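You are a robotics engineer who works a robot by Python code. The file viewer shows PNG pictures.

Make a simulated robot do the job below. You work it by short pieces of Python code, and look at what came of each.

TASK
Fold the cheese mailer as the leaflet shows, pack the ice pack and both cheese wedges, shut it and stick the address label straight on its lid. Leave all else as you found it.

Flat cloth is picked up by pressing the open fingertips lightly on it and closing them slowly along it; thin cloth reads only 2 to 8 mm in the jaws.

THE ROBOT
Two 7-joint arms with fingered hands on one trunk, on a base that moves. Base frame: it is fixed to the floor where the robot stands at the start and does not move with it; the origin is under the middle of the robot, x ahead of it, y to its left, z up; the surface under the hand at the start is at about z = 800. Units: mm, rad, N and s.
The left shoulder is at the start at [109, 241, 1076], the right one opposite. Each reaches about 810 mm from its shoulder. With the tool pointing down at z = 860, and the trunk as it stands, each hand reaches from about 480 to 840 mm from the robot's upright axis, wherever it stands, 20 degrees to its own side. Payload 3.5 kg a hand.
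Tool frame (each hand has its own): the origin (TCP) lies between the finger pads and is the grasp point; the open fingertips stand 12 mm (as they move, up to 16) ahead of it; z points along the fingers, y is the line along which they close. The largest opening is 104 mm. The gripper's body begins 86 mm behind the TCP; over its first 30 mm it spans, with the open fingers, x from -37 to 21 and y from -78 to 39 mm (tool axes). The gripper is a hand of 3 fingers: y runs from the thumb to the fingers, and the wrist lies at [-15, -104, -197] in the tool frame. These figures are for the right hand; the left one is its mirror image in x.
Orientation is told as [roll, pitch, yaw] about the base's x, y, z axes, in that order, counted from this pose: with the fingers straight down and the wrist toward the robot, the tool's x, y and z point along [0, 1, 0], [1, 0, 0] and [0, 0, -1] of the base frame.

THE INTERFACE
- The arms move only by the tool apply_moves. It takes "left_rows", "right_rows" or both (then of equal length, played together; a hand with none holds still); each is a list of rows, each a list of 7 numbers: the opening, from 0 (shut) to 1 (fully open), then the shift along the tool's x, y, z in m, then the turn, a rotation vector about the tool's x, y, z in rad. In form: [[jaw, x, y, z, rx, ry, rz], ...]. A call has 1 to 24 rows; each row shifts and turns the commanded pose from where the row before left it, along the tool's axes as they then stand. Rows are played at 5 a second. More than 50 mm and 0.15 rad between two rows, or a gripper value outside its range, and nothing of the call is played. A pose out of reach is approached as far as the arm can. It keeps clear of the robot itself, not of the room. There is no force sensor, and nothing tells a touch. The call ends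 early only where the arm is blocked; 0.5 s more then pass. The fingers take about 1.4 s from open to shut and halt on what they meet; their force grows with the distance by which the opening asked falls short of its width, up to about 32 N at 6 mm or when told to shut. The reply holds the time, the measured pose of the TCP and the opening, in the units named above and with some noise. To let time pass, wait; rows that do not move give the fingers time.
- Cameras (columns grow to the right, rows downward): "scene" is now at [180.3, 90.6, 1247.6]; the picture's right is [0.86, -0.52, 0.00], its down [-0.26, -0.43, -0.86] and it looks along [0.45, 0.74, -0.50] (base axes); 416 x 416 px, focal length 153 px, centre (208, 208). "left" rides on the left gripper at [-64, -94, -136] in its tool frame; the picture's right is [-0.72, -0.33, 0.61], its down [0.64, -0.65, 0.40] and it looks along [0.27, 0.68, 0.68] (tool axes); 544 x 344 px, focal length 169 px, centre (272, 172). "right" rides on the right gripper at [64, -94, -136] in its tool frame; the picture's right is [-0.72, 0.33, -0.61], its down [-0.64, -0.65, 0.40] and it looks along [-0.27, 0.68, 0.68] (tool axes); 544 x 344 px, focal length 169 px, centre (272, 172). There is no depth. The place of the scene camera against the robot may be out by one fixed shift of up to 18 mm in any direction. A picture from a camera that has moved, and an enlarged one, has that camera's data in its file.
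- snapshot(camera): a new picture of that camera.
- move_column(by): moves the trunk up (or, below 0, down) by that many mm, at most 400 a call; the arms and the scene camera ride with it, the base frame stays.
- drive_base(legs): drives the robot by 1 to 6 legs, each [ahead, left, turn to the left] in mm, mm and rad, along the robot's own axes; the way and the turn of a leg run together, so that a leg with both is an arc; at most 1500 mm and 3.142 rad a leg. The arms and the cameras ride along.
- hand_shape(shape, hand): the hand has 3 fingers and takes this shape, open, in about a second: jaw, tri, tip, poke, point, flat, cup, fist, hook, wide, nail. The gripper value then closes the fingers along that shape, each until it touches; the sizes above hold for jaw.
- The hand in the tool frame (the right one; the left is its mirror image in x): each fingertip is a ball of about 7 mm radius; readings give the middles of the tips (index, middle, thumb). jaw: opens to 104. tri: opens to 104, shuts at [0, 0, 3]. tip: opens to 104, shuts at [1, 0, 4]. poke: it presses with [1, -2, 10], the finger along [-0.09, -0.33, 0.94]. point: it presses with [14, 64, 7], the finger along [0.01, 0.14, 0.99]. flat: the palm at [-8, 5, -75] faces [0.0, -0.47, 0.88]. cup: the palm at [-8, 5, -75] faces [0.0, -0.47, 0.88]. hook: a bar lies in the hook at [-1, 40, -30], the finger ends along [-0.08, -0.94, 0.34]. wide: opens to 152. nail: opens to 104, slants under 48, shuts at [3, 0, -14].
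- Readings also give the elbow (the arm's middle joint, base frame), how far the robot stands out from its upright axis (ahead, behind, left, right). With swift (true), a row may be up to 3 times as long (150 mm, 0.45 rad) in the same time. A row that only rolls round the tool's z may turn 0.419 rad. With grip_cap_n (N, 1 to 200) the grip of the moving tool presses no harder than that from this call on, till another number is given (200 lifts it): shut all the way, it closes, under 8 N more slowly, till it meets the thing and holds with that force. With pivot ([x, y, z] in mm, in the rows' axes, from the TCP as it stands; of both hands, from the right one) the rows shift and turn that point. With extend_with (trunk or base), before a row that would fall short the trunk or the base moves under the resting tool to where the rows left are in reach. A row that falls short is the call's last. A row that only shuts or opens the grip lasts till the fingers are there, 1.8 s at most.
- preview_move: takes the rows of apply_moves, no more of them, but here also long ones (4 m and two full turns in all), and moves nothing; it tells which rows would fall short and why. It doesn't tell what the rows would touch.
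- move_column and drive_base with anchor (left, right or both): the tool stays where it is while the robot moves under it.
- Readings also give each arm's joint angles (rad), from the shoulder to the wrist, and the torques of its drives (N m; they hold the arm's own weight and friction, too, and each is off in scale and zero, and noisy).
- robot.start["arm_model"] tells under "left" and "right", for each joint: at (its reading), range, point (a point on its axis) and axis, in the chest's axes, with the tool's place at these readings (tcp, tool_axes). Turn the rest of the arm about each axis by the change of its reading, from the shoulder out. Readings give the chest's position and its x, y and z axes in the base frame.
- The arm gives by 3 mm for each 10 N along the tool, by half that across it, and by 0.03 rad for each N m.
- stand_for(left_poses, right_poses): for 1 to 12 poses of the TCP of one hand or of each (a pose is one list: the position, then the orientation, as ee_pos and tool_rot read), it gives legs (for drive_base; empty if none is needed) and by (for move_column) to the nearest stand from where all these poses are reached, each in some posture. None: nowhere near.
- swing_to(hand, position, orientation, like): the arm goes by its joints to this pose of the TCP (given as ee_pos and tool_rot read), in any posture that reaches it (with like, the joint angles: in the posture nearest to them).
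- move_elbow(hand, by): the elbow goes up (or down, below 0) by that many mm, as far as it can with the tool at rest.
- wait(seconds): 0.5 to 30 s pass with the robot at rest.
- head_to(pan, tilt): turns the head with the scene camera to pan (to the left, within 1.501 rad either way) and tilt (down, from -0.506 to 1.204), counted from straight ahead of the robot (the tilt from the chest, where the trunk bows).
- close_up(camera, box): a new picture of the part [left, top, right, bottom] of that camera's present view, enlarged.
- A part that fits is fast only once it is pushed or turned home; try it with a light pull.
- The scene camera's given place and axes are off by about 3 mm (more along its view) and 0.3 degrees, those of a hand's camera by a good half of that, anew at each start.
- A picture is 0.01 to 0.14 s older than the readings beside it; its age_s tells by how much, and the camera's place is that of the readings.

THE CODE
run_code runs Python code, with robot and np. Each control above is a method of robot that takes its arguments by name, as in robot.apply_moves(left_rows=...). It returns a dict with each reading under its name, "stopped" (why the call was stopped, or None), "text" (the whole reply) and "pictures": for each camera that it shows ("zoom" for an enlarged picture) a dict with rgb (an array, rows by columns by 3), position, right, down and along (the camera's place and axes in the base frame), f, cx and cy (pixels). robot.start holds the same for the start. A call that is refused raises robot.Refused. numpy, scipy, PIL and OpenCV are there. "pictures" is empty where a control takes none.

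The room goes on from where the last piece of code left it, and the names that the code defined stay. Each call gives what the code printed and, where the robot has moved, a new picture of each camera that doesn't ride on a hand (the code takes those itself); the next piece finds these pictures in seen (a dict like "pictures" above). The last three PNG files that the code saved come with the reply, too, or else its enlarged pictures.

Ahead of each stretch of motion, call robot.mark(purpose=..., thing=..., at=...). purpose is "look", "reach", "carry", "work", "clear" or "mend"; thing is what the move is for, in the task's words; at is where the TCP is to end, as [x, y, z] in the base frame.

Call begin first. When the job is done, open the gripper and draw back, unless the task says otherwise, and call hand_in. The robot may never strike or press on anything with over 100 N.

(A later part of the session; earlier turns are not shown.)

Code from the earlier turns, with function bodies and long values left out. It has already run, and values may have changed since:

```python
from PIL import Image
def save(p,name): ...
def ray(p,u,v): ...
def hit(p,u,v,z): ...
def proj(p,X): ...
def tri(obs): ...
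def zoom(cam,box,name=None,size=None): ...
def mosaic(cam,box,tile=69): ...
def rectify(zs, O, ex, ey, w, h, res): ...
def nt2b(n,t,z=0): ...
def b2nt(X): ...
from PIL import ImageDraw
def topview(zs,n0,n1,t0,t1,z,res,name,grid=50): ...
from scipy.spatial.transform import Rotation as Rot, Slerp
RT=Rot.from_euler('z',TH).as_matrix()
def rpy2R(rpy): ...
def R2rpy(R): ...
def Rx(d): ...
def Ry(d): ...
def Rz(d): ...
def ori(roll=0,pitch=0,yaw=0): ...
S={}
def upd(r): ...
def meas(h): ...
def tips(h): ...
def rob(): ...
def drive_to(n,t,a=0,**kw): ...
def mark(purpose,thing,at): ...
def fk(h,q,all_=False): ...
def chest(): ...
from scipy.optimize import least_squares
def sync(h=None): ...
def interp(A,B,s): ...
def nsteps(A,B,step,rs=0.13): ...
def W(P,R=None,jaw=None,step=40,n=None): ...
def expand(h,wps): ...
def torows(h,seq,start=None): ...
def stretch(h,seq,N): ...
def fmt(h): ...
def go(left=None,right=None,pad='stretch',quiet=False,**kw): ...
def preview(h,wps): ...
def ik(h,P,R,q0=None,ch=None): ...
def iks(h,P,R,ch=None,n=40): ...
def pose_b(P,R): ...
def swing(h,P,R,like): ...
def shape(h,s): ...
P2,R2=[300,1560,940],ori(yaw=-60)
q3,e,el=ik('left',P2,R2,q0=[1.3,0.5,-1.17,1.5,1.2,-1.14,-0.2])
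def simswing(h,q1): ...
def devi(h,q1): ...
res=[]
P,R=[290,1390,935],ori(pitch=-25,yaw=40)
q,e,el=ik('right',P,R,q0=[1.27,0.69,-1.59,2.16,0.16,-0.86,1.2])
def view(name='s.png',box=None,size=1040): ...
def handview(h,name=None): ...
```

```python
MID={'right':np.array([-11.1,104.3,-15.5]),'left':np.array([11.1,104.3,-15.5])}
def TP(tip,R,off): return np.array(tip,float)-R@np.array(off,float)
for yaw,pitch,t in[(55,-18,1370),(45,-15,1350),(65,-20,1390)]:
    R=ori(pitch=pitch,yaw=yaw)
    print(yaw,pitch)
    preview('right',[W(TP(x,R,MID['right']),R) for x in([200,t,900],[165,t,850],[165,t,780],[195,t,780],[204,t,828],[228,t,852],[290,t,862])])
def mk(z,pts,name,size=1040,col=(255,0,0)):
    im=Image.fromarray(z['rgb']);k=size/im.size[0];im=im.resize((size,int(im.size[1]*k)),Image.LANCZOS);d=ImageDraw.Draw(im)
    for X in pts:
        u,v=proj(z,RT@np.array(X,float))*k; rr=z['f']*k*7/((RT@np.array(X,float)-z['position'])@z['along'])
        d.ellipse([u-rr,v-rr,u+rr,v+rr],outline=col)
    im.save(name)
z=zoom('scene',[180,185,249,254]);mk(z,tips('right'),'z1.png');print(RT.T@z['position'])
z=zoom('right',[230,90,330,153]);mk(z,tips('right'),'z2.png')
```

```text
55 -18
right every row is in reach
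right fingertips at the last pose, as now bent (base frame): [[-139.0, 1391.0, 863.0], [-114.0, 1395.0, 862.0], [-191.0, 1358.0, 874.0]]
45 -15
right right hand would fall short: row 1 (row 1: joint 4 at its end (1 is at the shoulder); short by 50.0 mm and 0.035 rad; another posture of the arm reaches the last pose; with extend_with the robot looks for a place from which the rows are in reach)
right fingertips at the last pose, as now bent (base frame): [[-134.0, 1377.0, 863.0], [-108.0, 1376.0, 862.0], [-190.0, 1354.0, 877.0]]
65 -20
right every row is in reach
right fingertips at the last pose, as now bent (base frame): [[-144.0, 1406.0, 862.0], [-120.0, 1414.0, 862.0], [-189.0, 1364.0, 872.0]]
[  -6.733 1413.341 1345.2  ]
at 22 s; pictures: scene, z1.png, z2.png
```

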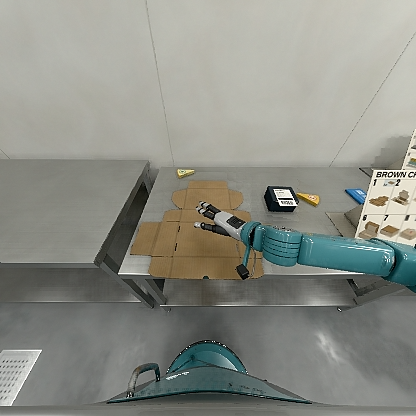

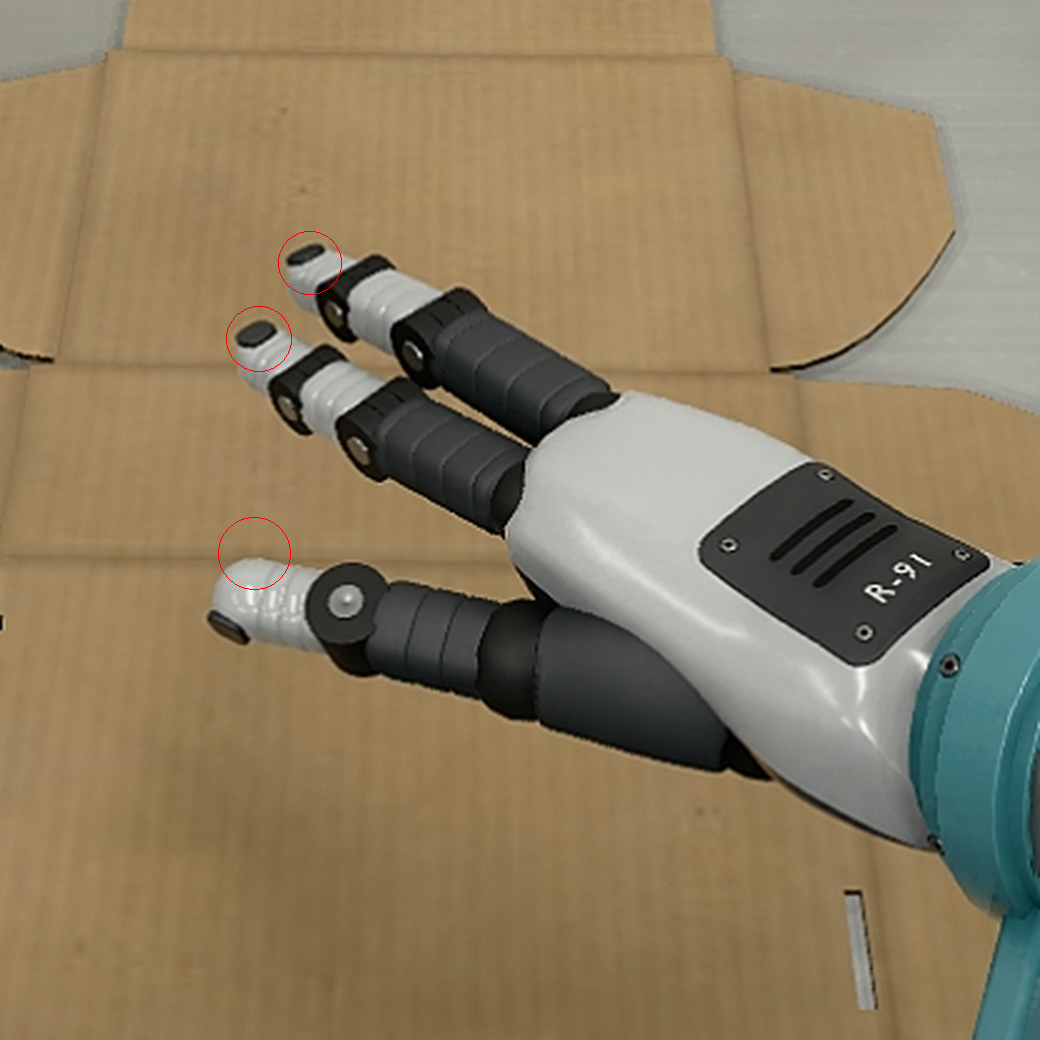

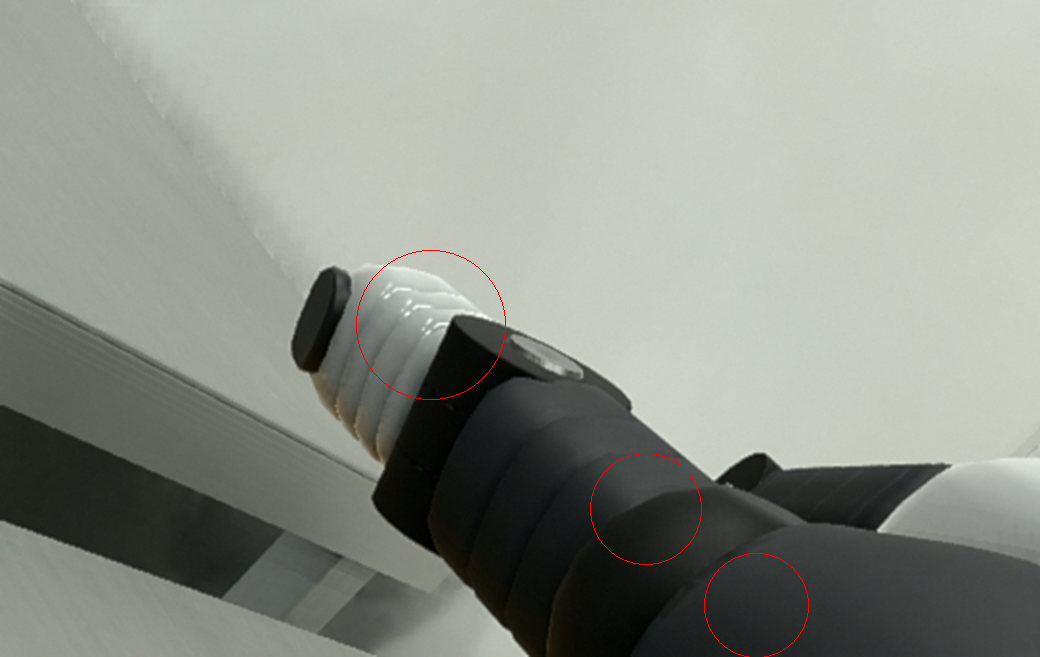

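```python
RF=ori(pitch=-18,yaw=57);tF=1378
mark('reach','front wall of the mailer',TP([170,tF,782],RF,MID['right']))
go(right=[W(TP(x,RF,MID['right']),RF,step=48) for x in([205,tF,895],[170,tF,845],[168,tF,782])])
P2,R2=[350,1455,880],ori(yaw=-72)
q3,e,el=ik('left',P2,R2,q0=[1.15,0.5,-1.2,1.5,1.35,-1.0,-0.4]);print(q3,e,devi('left',q3))
mark('reach','floor of the mailer',[355,1440,812])
swing('left',P2,R2,q3)
z=view(box=[120,170,330,380]);pl=handview('left');pr=handview('right')
```

```text
right: P=[ 106.2 1304.   735.5] rpy=[  0.1 -17.8  57.1] err=[-1.1 -0.9  0.5] gap=0.0 q=[ 0.49  1.02 -1.5   2.11 -0.46 -0.34  1.08] elbow=[ -40.  931. 1031.]
[ 1.191  0.481 -1.215  1.512  1.34  -1.028 -0.376] 0.0004598317235714281 (np.float64(77.72403181635312), np.float64(880.000698438423), np.float64(648.5010182812636))
swing None left: P=[ 349.6 1454.9  880. ] rpy=[  0.1  -0.2 -71.9] err=[-0.4 -0.1 -0. ] gap=103.7 q=[ 1.16  0.47 -1.18  1.51  1.31 -1.05 -0.38] elbow=[ 141. 1766. 1066.]
at 29 s; pictures: scene, s.png, left.png, right.png
```

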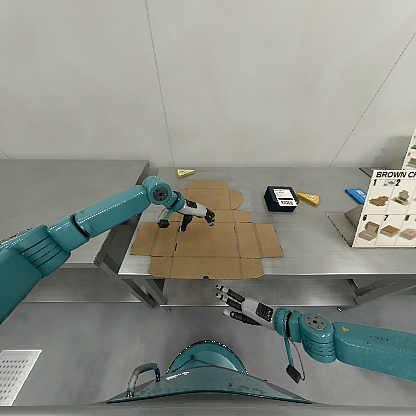

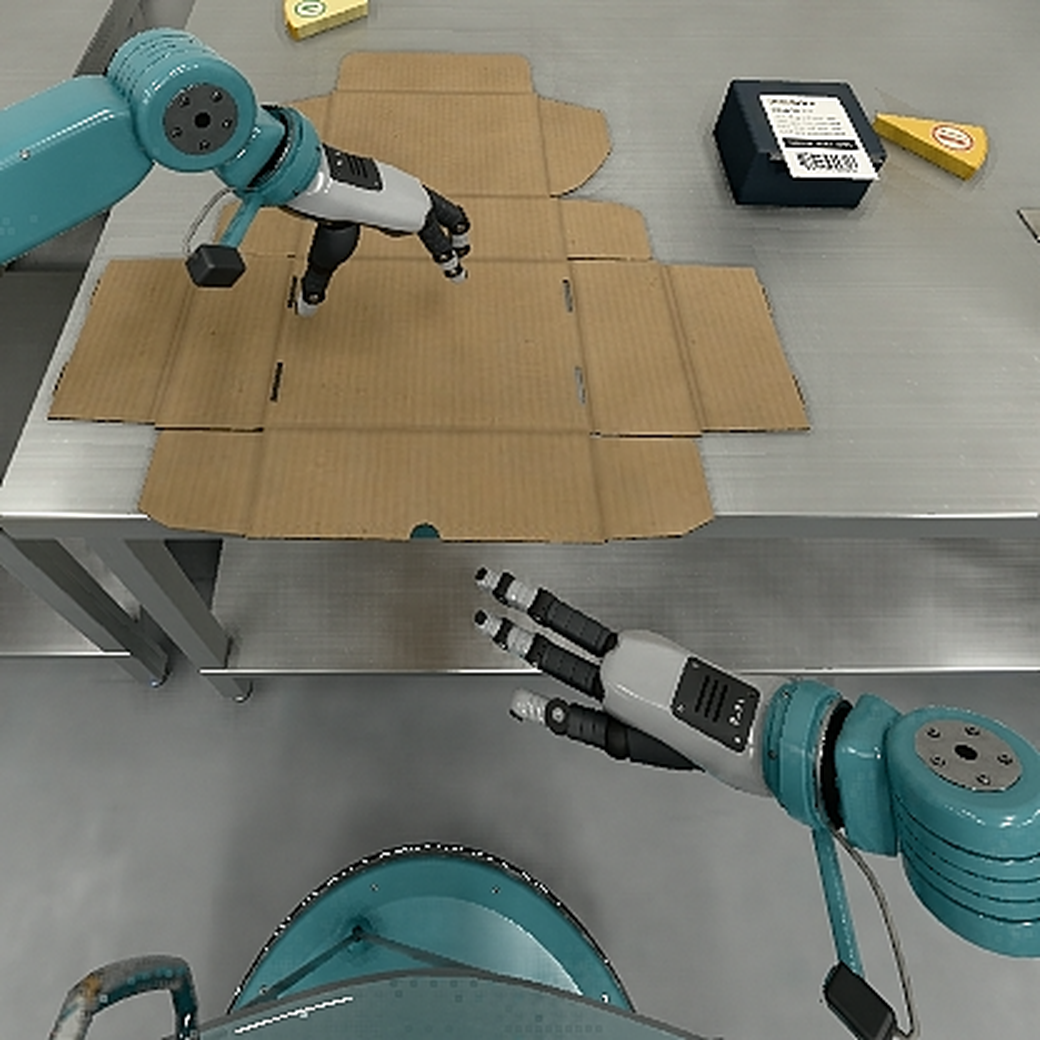

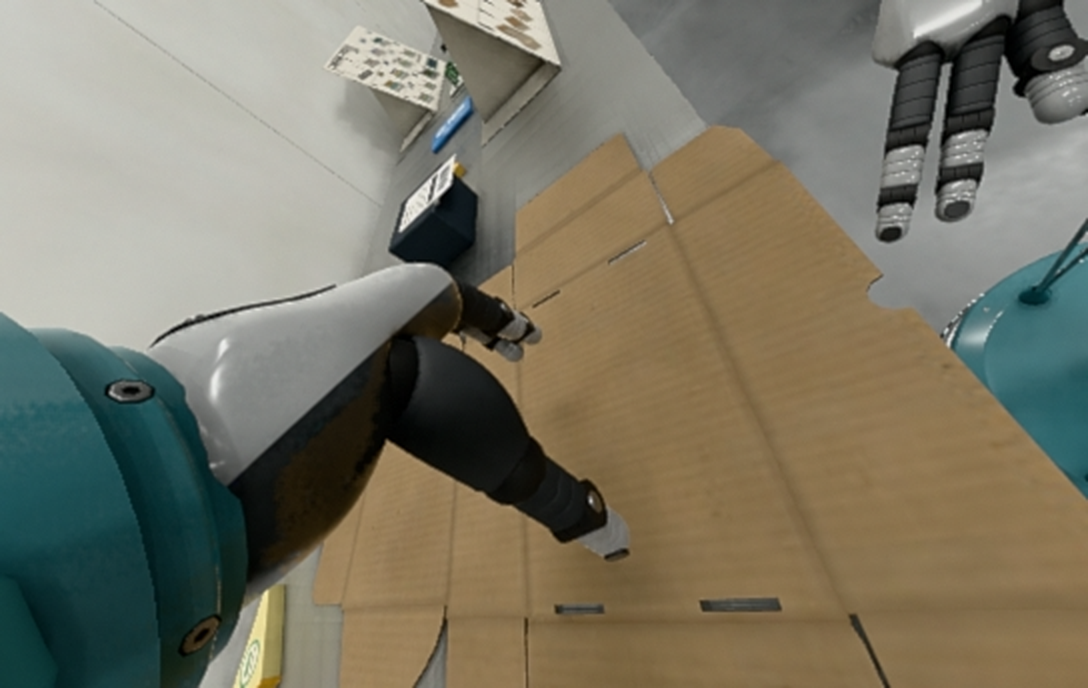

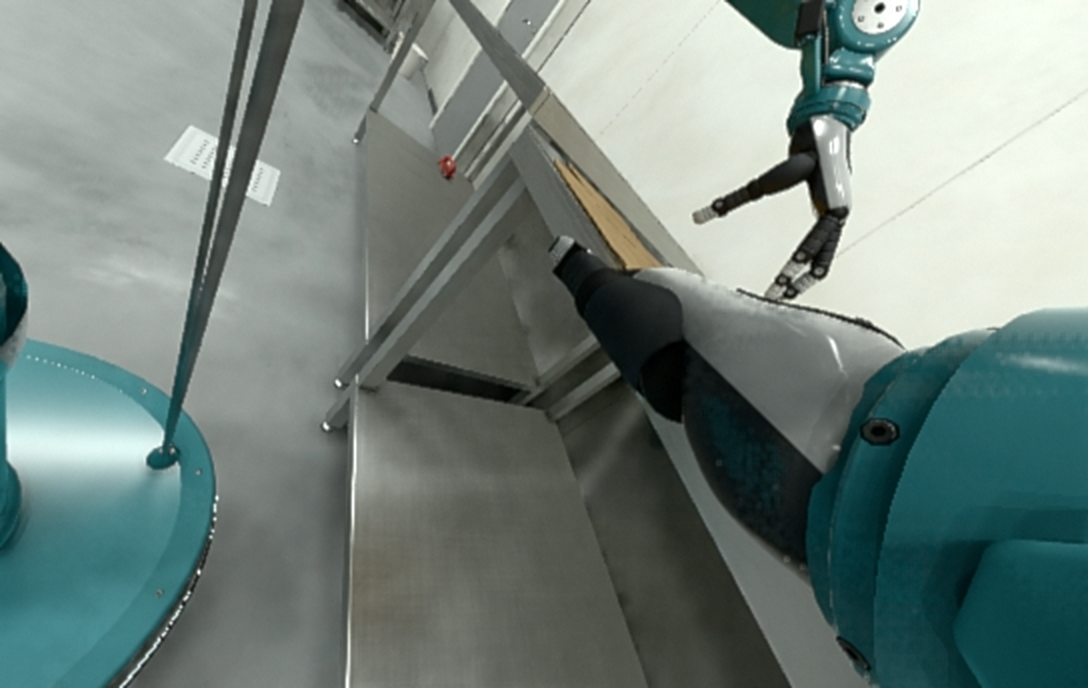

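```python
RL=ori(yaw=-75)
mark('work','floor of the mailer',[355,1440,810])
go(left=[W([355,1440,835],RL),W([355,1440,819],step=16)],right=[W(TP([193,tF,783],RF,MID['right']),RF,step=10)])
print(S['left_fingertips'],S['left_joint torques'])
for z in(814,810):
    go(left=[W([355,1440,z])]);print(S['left_fingertips'],S['left_joint torques'])
    if meas('left')[0][2]-z>2.5: break
z=zoom('left',[250,200,350,300],'z1.png');z=view('z2.png',box=[180,240,260,320])
```

```text
left: P=[ 355.1 1439.6  819.7] rpy=[  0.   -0.1 -75.1] err=[ 0.1 -0.4  0.7] gap=103.7 q=[ 1.09  0.37 -1.2   1.31  1.33 -0.97 -0.57] elbow=[ 138. 1736. 1040.]
right: P=[ 131.3 1303.4  737.1] rpy=[ -0.1 -17.8  57.1] err=[-1.  -1.5  1.1] gap=0.0 q=[ 0.58  1.01 -1.53  2.07 -0.36 -0.32  1.05] elbow=[ -21.  937. 1034.]
[[-5.4, 57.8, 3.2], [11.5, 58.7, 3.8], [0.6, -59.4, 2.4]] [9.69, 0.88, 4.04, 1.98, 0.29, 0.37, 0.06]
left: P=[ 356.2 1440.7  814.9] rpy=[ -0.1  -0.1 -74.9] err=[1.2 0.7 0.9] gap=103.7 q=[ 1.08  0.36 -1.2   1.3   1.33 -0.96 -0.58] elbow=[ 141. 1738. 1038.]
[[-5.4, 57.8, 3.2], [11.5, 58.7, 3.8], [0.6, -59.4, 2.4]] [9.31, -0.02, 4.06, 1.89, 0.43, 0.32, -0.01]
left: P=[ 356.3 1440.2  812.2] rpy=[  0.3  -0.6 -74.9] err=[1.3 0.2 2.2] gap=103.6 q=[ 1.08  0.36 -1.2   1.3   1.32 -0.95 -0.59] elbow=[ 139. 1736. 1036.]
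[[-5.4, 57.8, 3.2], [11.5, 58.7, 3.8], [0.6, -59.4, 2.4]] [7.58, 0.81, 2.81, 1.27, 0.24, -0.05, -0.03]
at 31 s; pictures: scene, z1.png, z2.png
```

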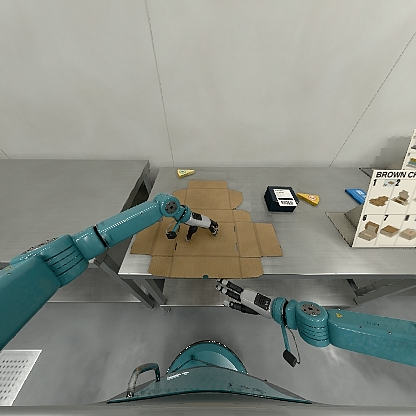

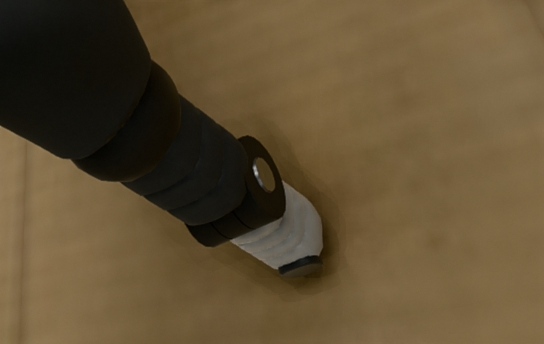

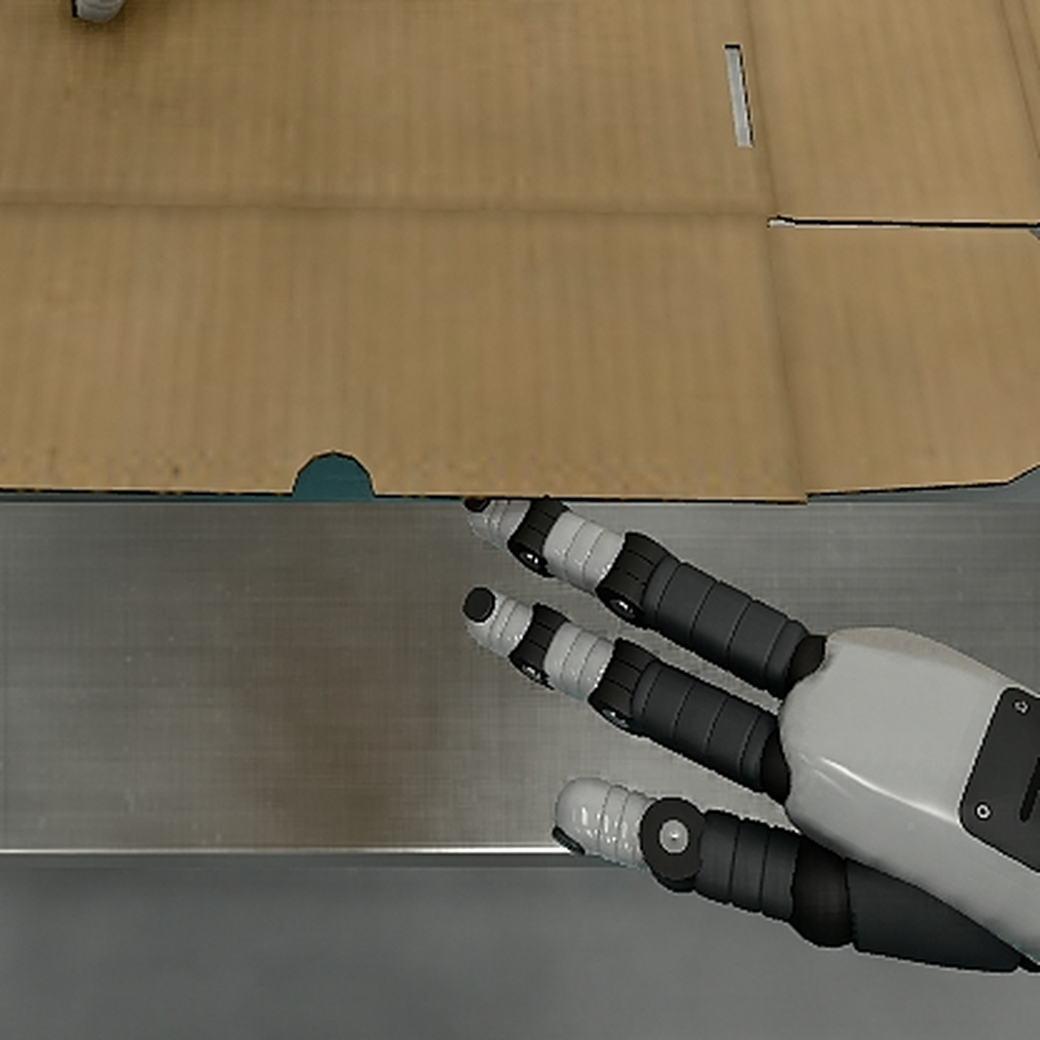

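```python
mark('work','front wall of the mailer',TP([280,tF,864],RF,MID['right']))
go(left=[W([355,1440,806])],right=[W(TP([196,tF,786],RF,MID['right']),RF)])
def arcpt(th,r,off=10,H=(267.5,803)):
    a=np.radians(th);return [H[0]-r*np.cos(a)-off*np.sin(a),tF,H[1]+r*np.sin(a)-off*np.cos(a)]
pts=[[196,tF,798],[199,tF,811]]+[arcpt(th,r) for th,r in[(30,65),(45,63),(60,62),(75,62),(90,62),(102,62),(112,62)]]
go(right=[W(TP(x,RF,MID['right']),RF,step=14) for x in pts]);print(fmt('left'),S['right_joint torques'])
z=view(box=[130,190,290,350]);pl=handview('left')
```

```text
left: P=[ 354.9 1438.   813.4] rpy=[  0.4  -1.3 -74.9] err=[-0.1 -2.   7.4] gap=103.1 q=[ 1.07  0.37 -1.19  1.3   1.33 -0.94 -0.6 ] elbow=[ 137. 1738. 1036.]
right: P=[ 133.2 1304.5  739. ] rpy=[ -0.2 -17.9  57.2] err=[-2.1 -0.4 -0. ] gap=0.0 q=[ 0.6   1.01 -1.54  2.07 -0.35 -0.31  1.05] elbow=[ -19.  933. 1035.]
right: P=[ 219.  1305.6  817.2] rpy=[ -0.1 -18.1  57.6] err=[-1.7  0.7 -0.1] gap=0.0 q=[ 1.14  1.01 -1.78  2.1   0.16 -0.31  0.88] elbow=[  49.  932. 1096.]
left: P=[ 356.2 1438.5  813.6] rpy=[  0.5  -1.4 -74.7] err=[ 1.2 -1.5  7.6] gap=93.9 q=[ 1.07  0.37 -1.19  1.3   1.33 -0.94 -0.6 ] elbow=[ 138. 1739. 1035.] [6.72, 2.63, 3.58, 2.7, -0.01, 0.06, 0.33]
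at 36 s; pictures: scene, s.png, left.png
```

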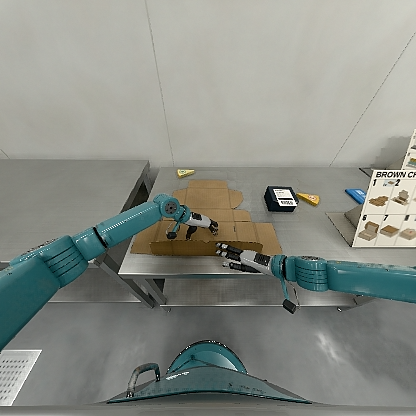

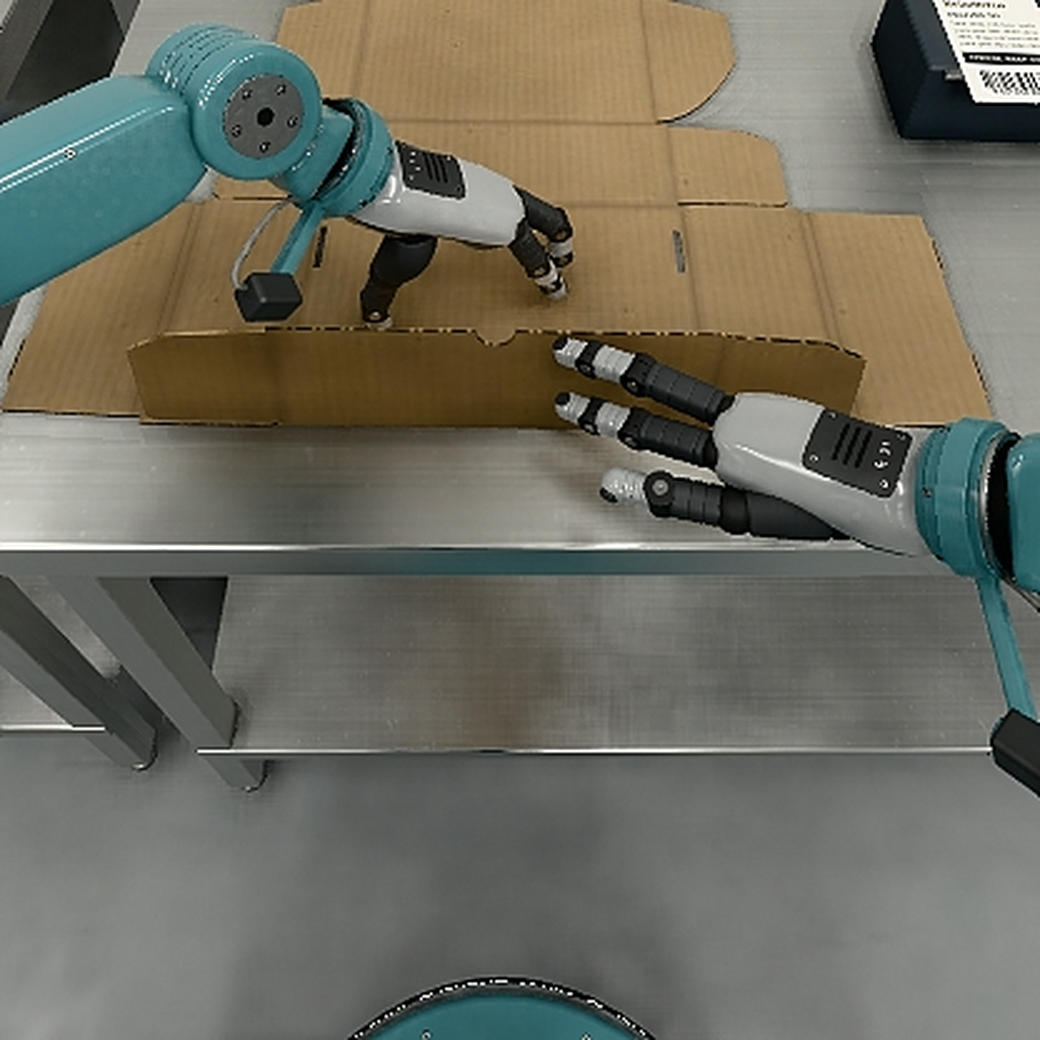

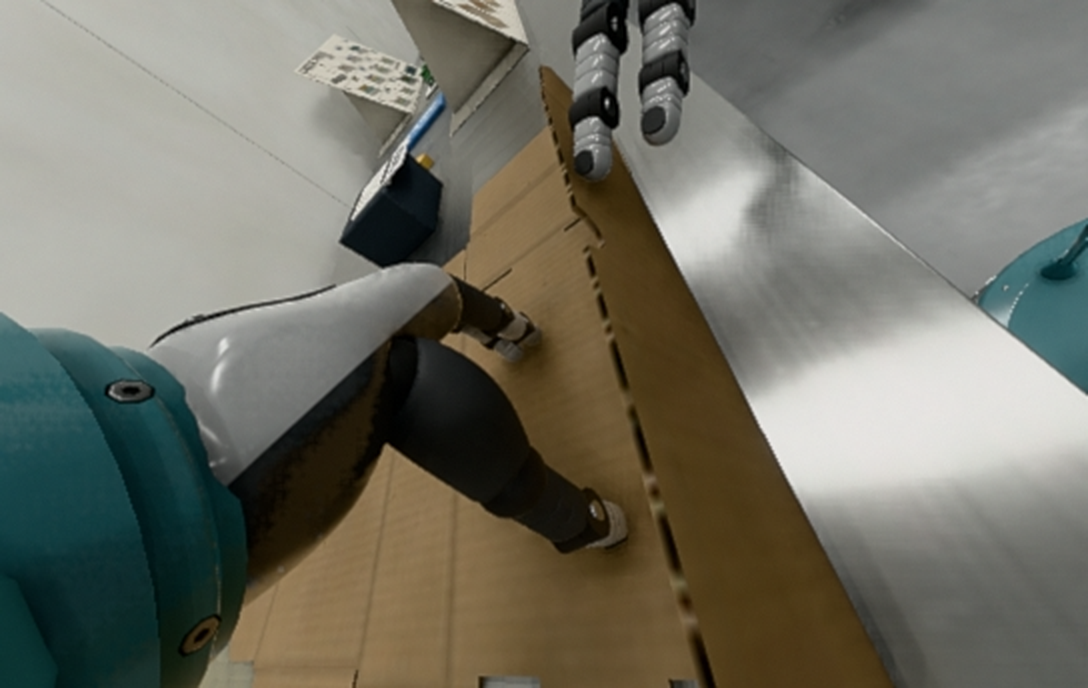

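```python
BX=dict(n=352.,t=1417.5,yaw=-0.9,z=803.,tilt=0,roll=0,front=112,back=0,eFL=0,eFR=0,eBL=0,eBR=0,sL=0,sR=0,kL=0,kR=0,iL=0,iR=0,lid=0,dL=0,dR=0,tuck=0)
def hingeT(p,ax,deg):
    T=np.eye(4);R=Rot.from_rotvec(np.array(ax,float)*np.radians(deg)).as_matrix();T[:3,:3]=R;T[:3,3]=np.array(p,float)-R@np.array(p,float);return T
def boxT(b):
    T0=np.eye(4);T0[:3,:3]=Rz(b['yaw']);T0[:3,3]=[b['n'],b['t'],b['z']]
    T0=T0@hingeT([84,0,0],[0,1,0],b['tilt'])@hingeT([0,0,0],[1,0,0],b['roll'])
    T={'base':T0}
    T['front']=T0@hingeT([-84,0,0],[0,1,0],b['front']);T['back']=T0@hingeT([84,0,0],[0,-1,0],b['back'])
    T['lid']=T['back']@hingeT([163,0,0],[0,-1,0],b['lid']);T['tuck']=T['lid']@hingeT([325,0,0],[0,-1,0],b['tuck'])
    for s,k in((1,'L'),(-1,'R')):
        T['eF'+k]=T['front']@hingeT([0,s*121.5,0],[s,0,0],b['eF'+k]);T['eB'+k]=T['back']@hingeT([0,s*121.5,0],[s,0,0],b['eB'+k])
        T['s'+k]=T0@hingeT([0,s*125.5,0],[s,0,0],b['s'+k]);T['k'+k]=T['s'+k]@hingeT([0,s*205.5,0],[s,0,0],b['k'+k]);T['i'+k]=T['k'+k]@hingeT([0,s*213,0],[s,0,0],b['i'+k])
        T['d'+k]=T['lid']@hingeT([0,s*116,0],[s,0,0],b['d'+k])
    return T
POLY={'base':[(-84,-125),(84,-125),(84,125),(-84,125)],'front':[(-84,-123),(-163,-123),(-163,-10),(-153,0),(-163,10),(-163,123),(-84,123)],'back':[(84,-123),(163,-123),(163,123),(84,123)],
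 'lid':[(163,-116),(325,-116),(325,116),(163,116)],'tuck':[(325,-112),(380,-112),(398,-94),(398,94),(380,112),(325,112)]}
for s,k in((1,'L'),(-1,'R')):
    POLY['eF'+k]=[(u,s*v) for u,v in[(-86,121.5),(-86,202),(-146,202),(-158,178),(-161,121.5)]]
    POLY['eB'+k]=[(u,s*v) for u,v in[(86,121.5),(86,202),(146,202),(158,178),(161,121.5)]]
    POLY['s'+k]=[(u,s*v) for u,v in[(-84,125.5),(-84,205.5),(84,205.5),(84,125.5)]]
    POLY['k'+k]=[(u,s*v) for u,v in[(-80,205.5),(-80,213),(80,213),(80,205.5)]]
    POLY['i'+k]=[(u,s*v) for u,v in[(-80,213),(-77,292),(77,292),(80,213)]]
    POLY['d'+k]=[(u,s*v) for u,v in[(164,116),(170,138),(195,163),(232,186),(294,186),(319,116)]]
def bp(panel,u,v,w=0,b=None):
    return (boxT(b or BX)[panel]@np.array([u,v,w,1.]))[:3]
SOFF=np.array([4.,-1,0])
def fixcam(z,cam):
    z=dict(z)
    if cam=='scene': z['position']=np.asarray(z['position'])+RT@SOFF
    return z
def shot(cam,box=None):
    z=zoom(cam,box) if box is not None else robot.snapshot(camera=cam)['pictures'][cam]
    return fixcam(z,cam)
def over(z,name,b=None,size=1040,panels=None,hands=(),pts=()):
    b=b or BX;T=boxT(b)
    im=Image.fromarray(z['rgb']);k=size/im.size[0];im=im.resize((size,int(im.size[1]*k)),Image.LANCZOS);d=ImageDraw.Draw(im,'RGBA');z['k']=k
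    for pn,poly in POLY.items():
        if panels is not None and pn not in panels: continue
        X=[(T[pn]@np.array([u,v,0,1.]))[:3] for u,v in poly]
        if min((RT@x-z['position'])@z['along'] for x in X)<5: continue
        uv=[tuple(proj(z,RT@x)*k) for x in X];d.line(uv+uv[:1],fill=(0,255,255,170),width=1)
    for X in [x for h in hands for x in tips(h)]+list(pts):
        u,v=proj(z,RT@np.array(X,float))*k; rr=abs(z['f']*k*7/((RT@np.array(X,float)-z['position'])@z['along']))
        d.ellipse([u-rr,v-rr,u+rr,v+rr],outline=(255,0,0,200))
    im.save(name);return z
def fit(obs,keys,b=None,apply=True):
    b=dict(b or BX)
    def f(x):
        bb=dict(b);bb.update(zip(keys,x));T=boxT(bb);out=[]
        for z,pn,(u,v),(px,py) in obs:
            X=RT@(T[pn]@np.array([u,v,0,1.]))[:3];dist=(X-z['position'])@z['along']
            out+=list((proj(z,X)-np.array([px,py])/z['k'])*dist/z['f'])
        return np.r_[out,0.002*(np.array(x)-[b[k] for k in keys])]
    s=least_squares(f,[b[k] for k in keys]);res=dict(zip(keys,s.x.round(1)));print({k:float(v) for k,v in res.items()},'resid mm',s.fun[:-len(keys)].round(1))
    if apply: BX.update({k:float(v) for k,v in res.items()})
zl0=over(shot('left'),'l0.png')
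mark('clear','front wall of the mailer',TP([215,tF,875],RF,MID['right']))
go(right=[W(TP([250,tF,866],RF,MID['right']),RF,step=12),W(TP([215,tF,872],RF,MID['right']),RF,step=20)]);print(fmt('left'))
BX['front']=90
zs_=over(shot('scene',[130,190,290,350]),'s.png');zl=over(shot('left'),'l.png')
```

```text
right: P=[ 153.6 1304.8  825.1] rpy=[  0.2 -18.   57. ] err=[-0.7 -0.1  0.1] gap=0.0 q=[ 0.96  1.12 -1.72  2.32 -0.05 -0.44  0.97] elbow=[  10.  915. 1089.]
left: P=[ 356.9 1438.5  812.6] rpy=[  0.3  -0.9 -74.9] err=[ 1.9 -1.5  6.6] gap=92.8 q=[ 1.08  0.36 -1.19  1.3   1.33 -0.94 -0.59] elbow=[ 138. 1733. 1037.]
at 41 s; pictures: scene, l0.png, s.png, l.png
```

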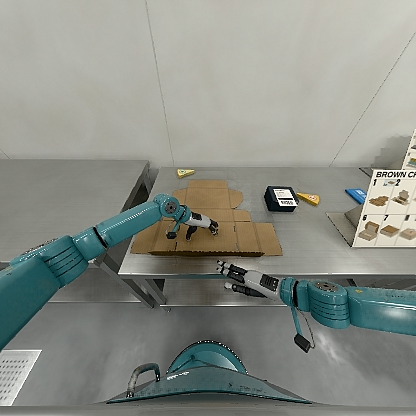

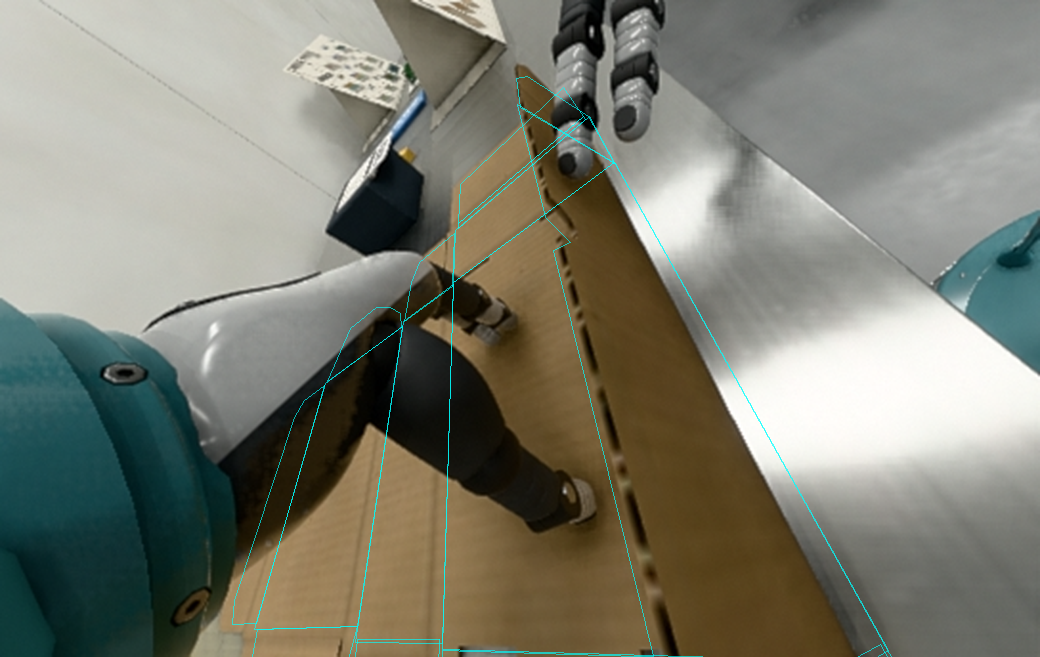

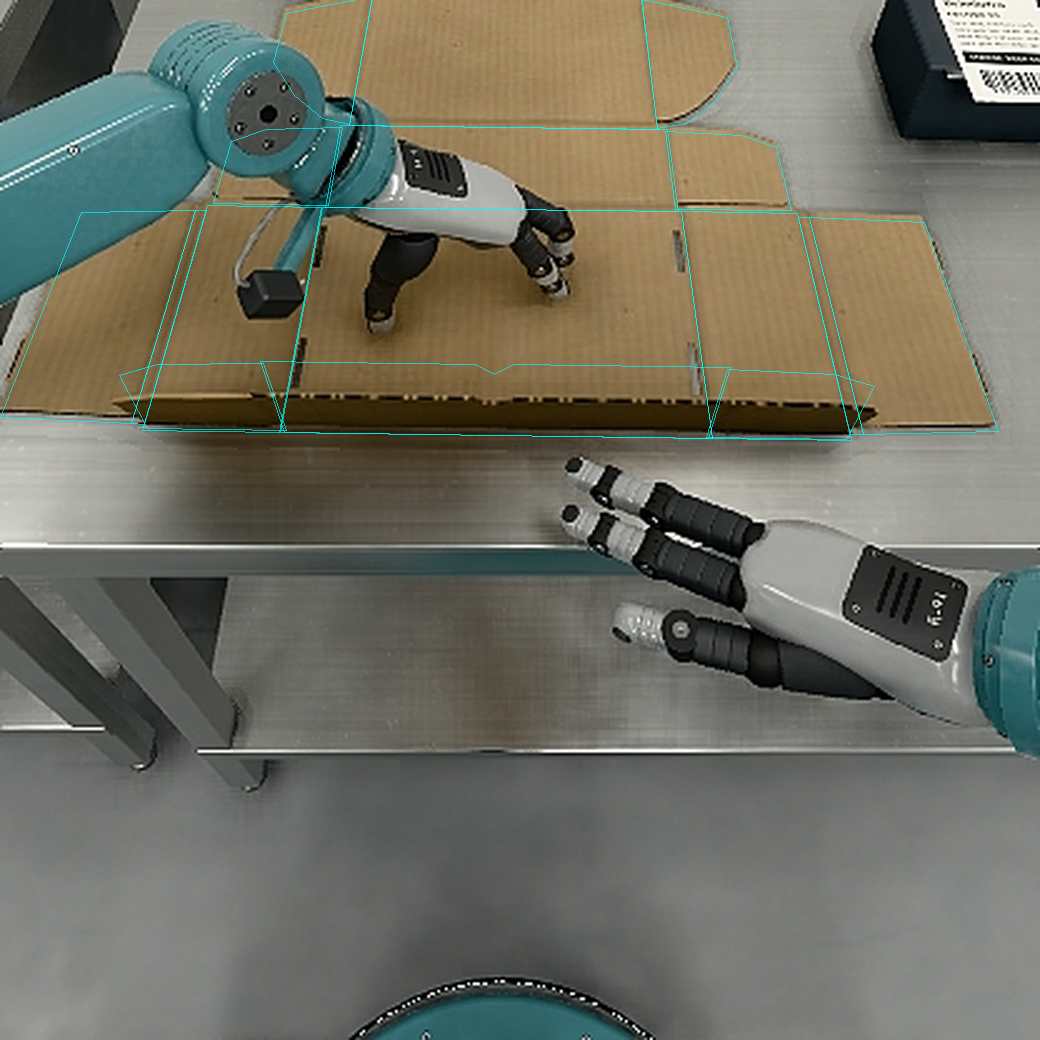

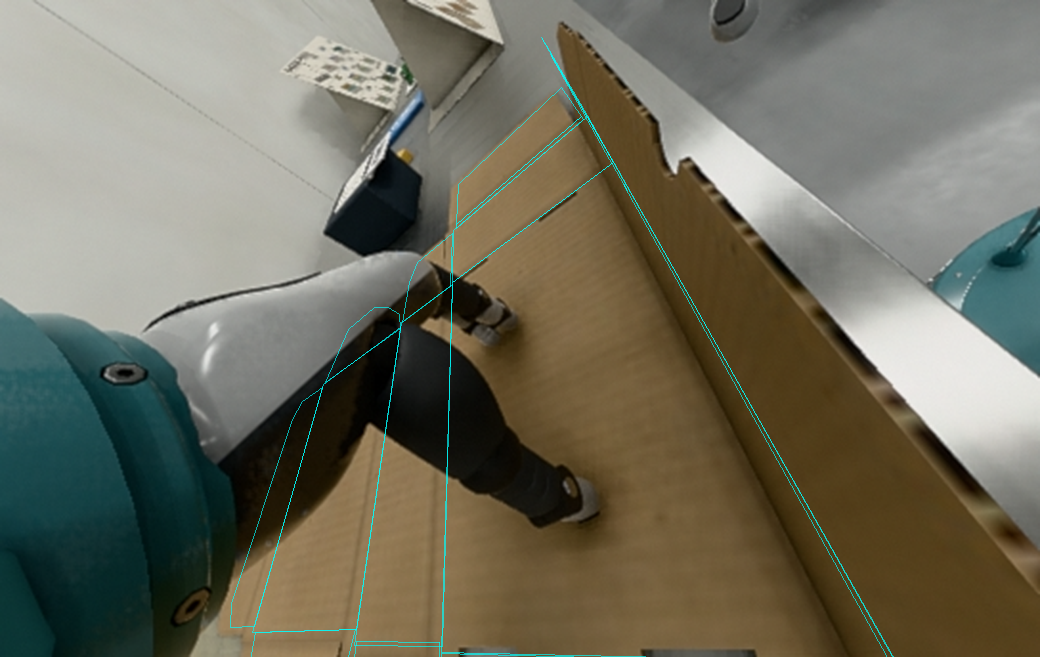

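```python
fit([(zs_,'iR',(77,-292),(920,215)),(zs_,'iR',(-77,-292),(996,425)),(zs_,'base',(84,-123),(679,205)),(zs_,'iL',(-77,292),(2,408)),(zs_,'lid',(163,-116),(660,122)),
     (zl,'front',(-153,0),(676,176)),(zl,'front',(-163,10),(680,160)),(zs_,'front',(-163,123),(254,395)),(zs_,'front',(-163,-123),(730,401))],['n','t','yaw','front'])
fit([(zl0,'front',(-153,0),(576,233)),(zl0,'front',(-163,10),(560,238)),(zl0,'front',(-163,-10),(548,203))],['front'],apply=False)
zs_=over(shot('scene',[130,190,290,350]),'s.png');zl=over(shot('left'),'l.png');print(S['left_fingertips'])
```

```text
{'n': 358.3, 't': 1417.9, 'yaw': -1.1, 'front': 73.2} resid mm [ 1.7  1.  -1.1 -1.1 -1.4  0.   0.4 -1.2 -2.1  1.3 -1.4 -1.7  1.3 -1.
 -0.2 -1.2  1.3 -0.1]
{'front': 103.4} resid mm [-0.4  0.1 -0.1  0.   1.   0.4]
[[-5.4, 57.8, 3.2], [11.6, 58.7, 3.3], [0.3, -55.3, 1.5]]
at 44 s; pictures: s.png, l.png
```

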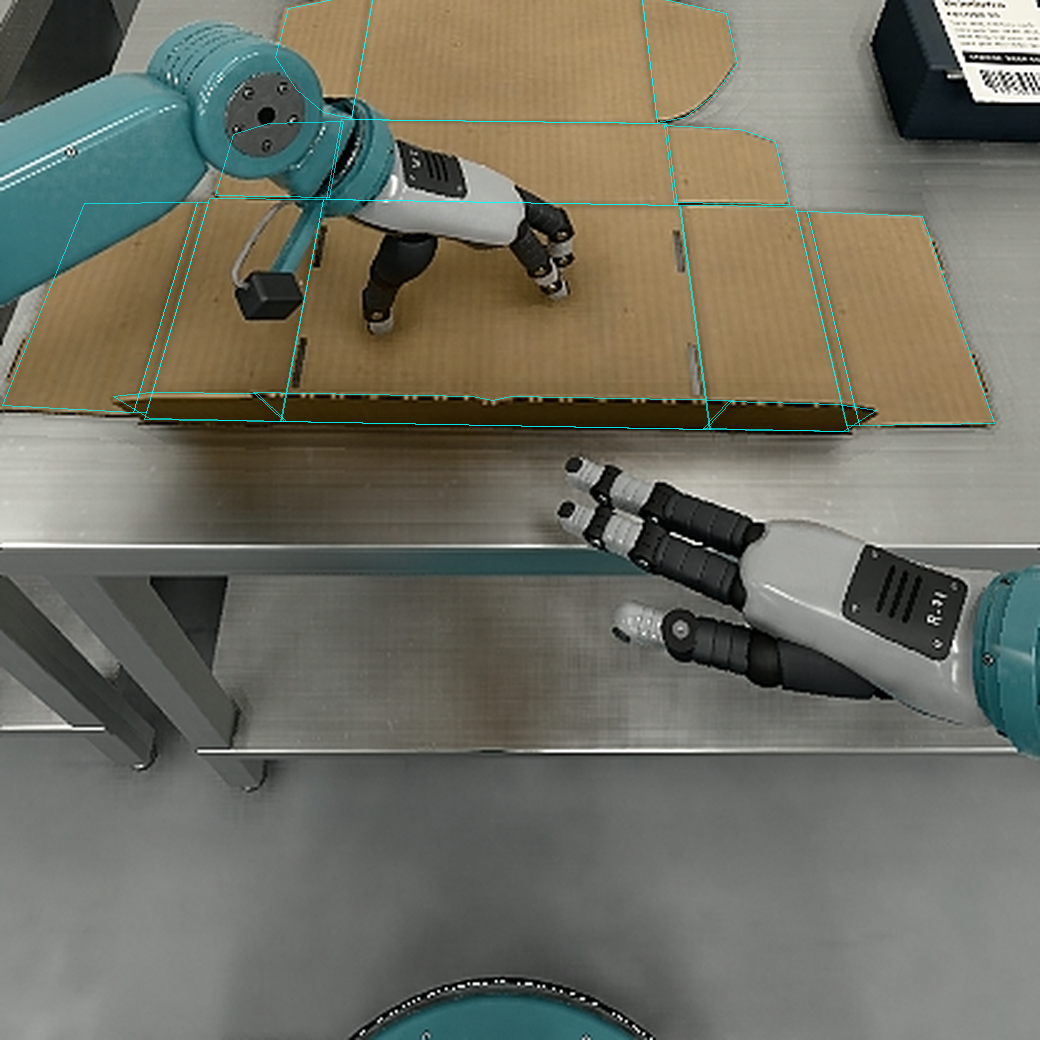

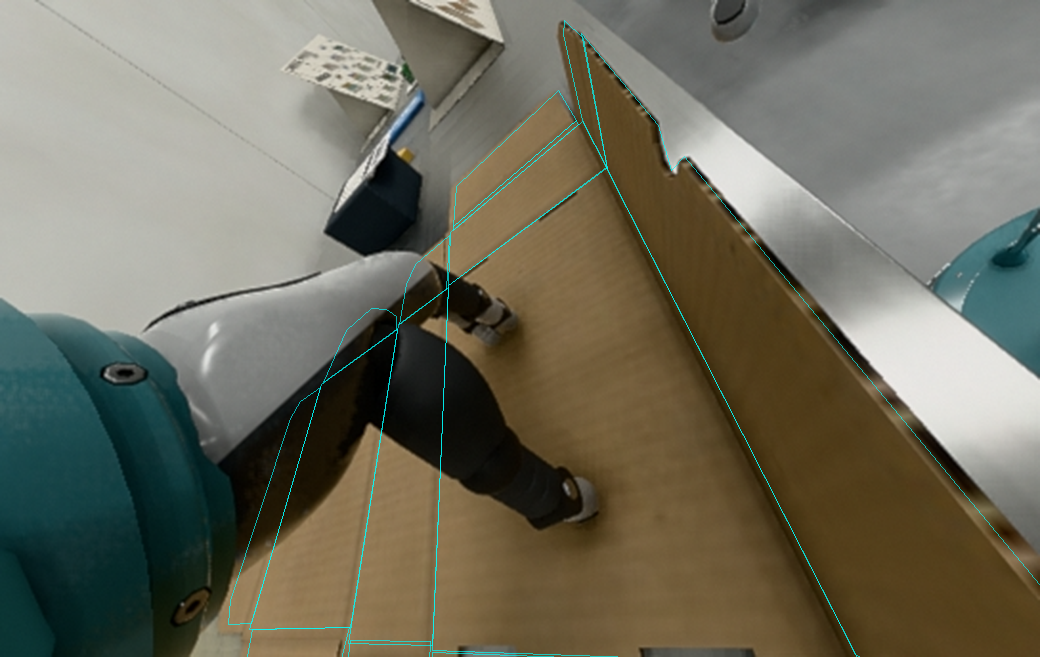

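```python
H=(273.5,803)
pts=[arcpt(th,62,H=H) for th in(75,95,108,118,126)]
mark('work','front wall of the mailer',TP(pts[-1],RF,MID['right']))
go(right=[W(TP(x,RF,MID['right']),RF,step=24) for x in pts]);print(fmt('left'))
BX['front']=122
zl0=over(shot('left'),'l0.png')
mark('clear','front wall of the mailer',TP([225,tF,872],RF,MID['right']))
go(right=[W(TP([268,tF,868],RF,MID['right']),RF,step=16),W(TP([225,tF,872],RF,MID['right']),RF,step=24)])
BX['front']=90
zs_=over(shot('scene',[130,190,290,350]),'s.png');zl=over(shot('left'),'l.png')
```

```text
right: P=[ 241.6 1304.8  812.1] rpy=[ -0.2 -18.2  57.6] err=[ 0.5 -0.1  0. ] gap=0.0 q=[ 1.19  0.97 -1.81  2.02  0.2  -0.25  0.88] elbow=[  58.  937. 1101.]
left: P=[ 356.  1438.9  813.6] rpy=[  0.4  -1.1 -74.9] err=[ 1.  -1.1  7.6] gap=93.6 q=[ 1.07  0.37 -1.19  1.3   1.33 -0.94 -0.6 ] elbow=[ 137. 1738. 1035.]
right: P=[ 164.9 1306.2  825. ] rpy=[ -0.  -18.   56.9] err=[ 0.6  1.3 -0. ] gap=0.0 q=[ 0.97  1.1  -1.7   2.29  0.02 -0.42  0.92] elbow=[  15.  913. 1088.]
at 48 s; pictures: scene, l0.png, s.png, l.png
```

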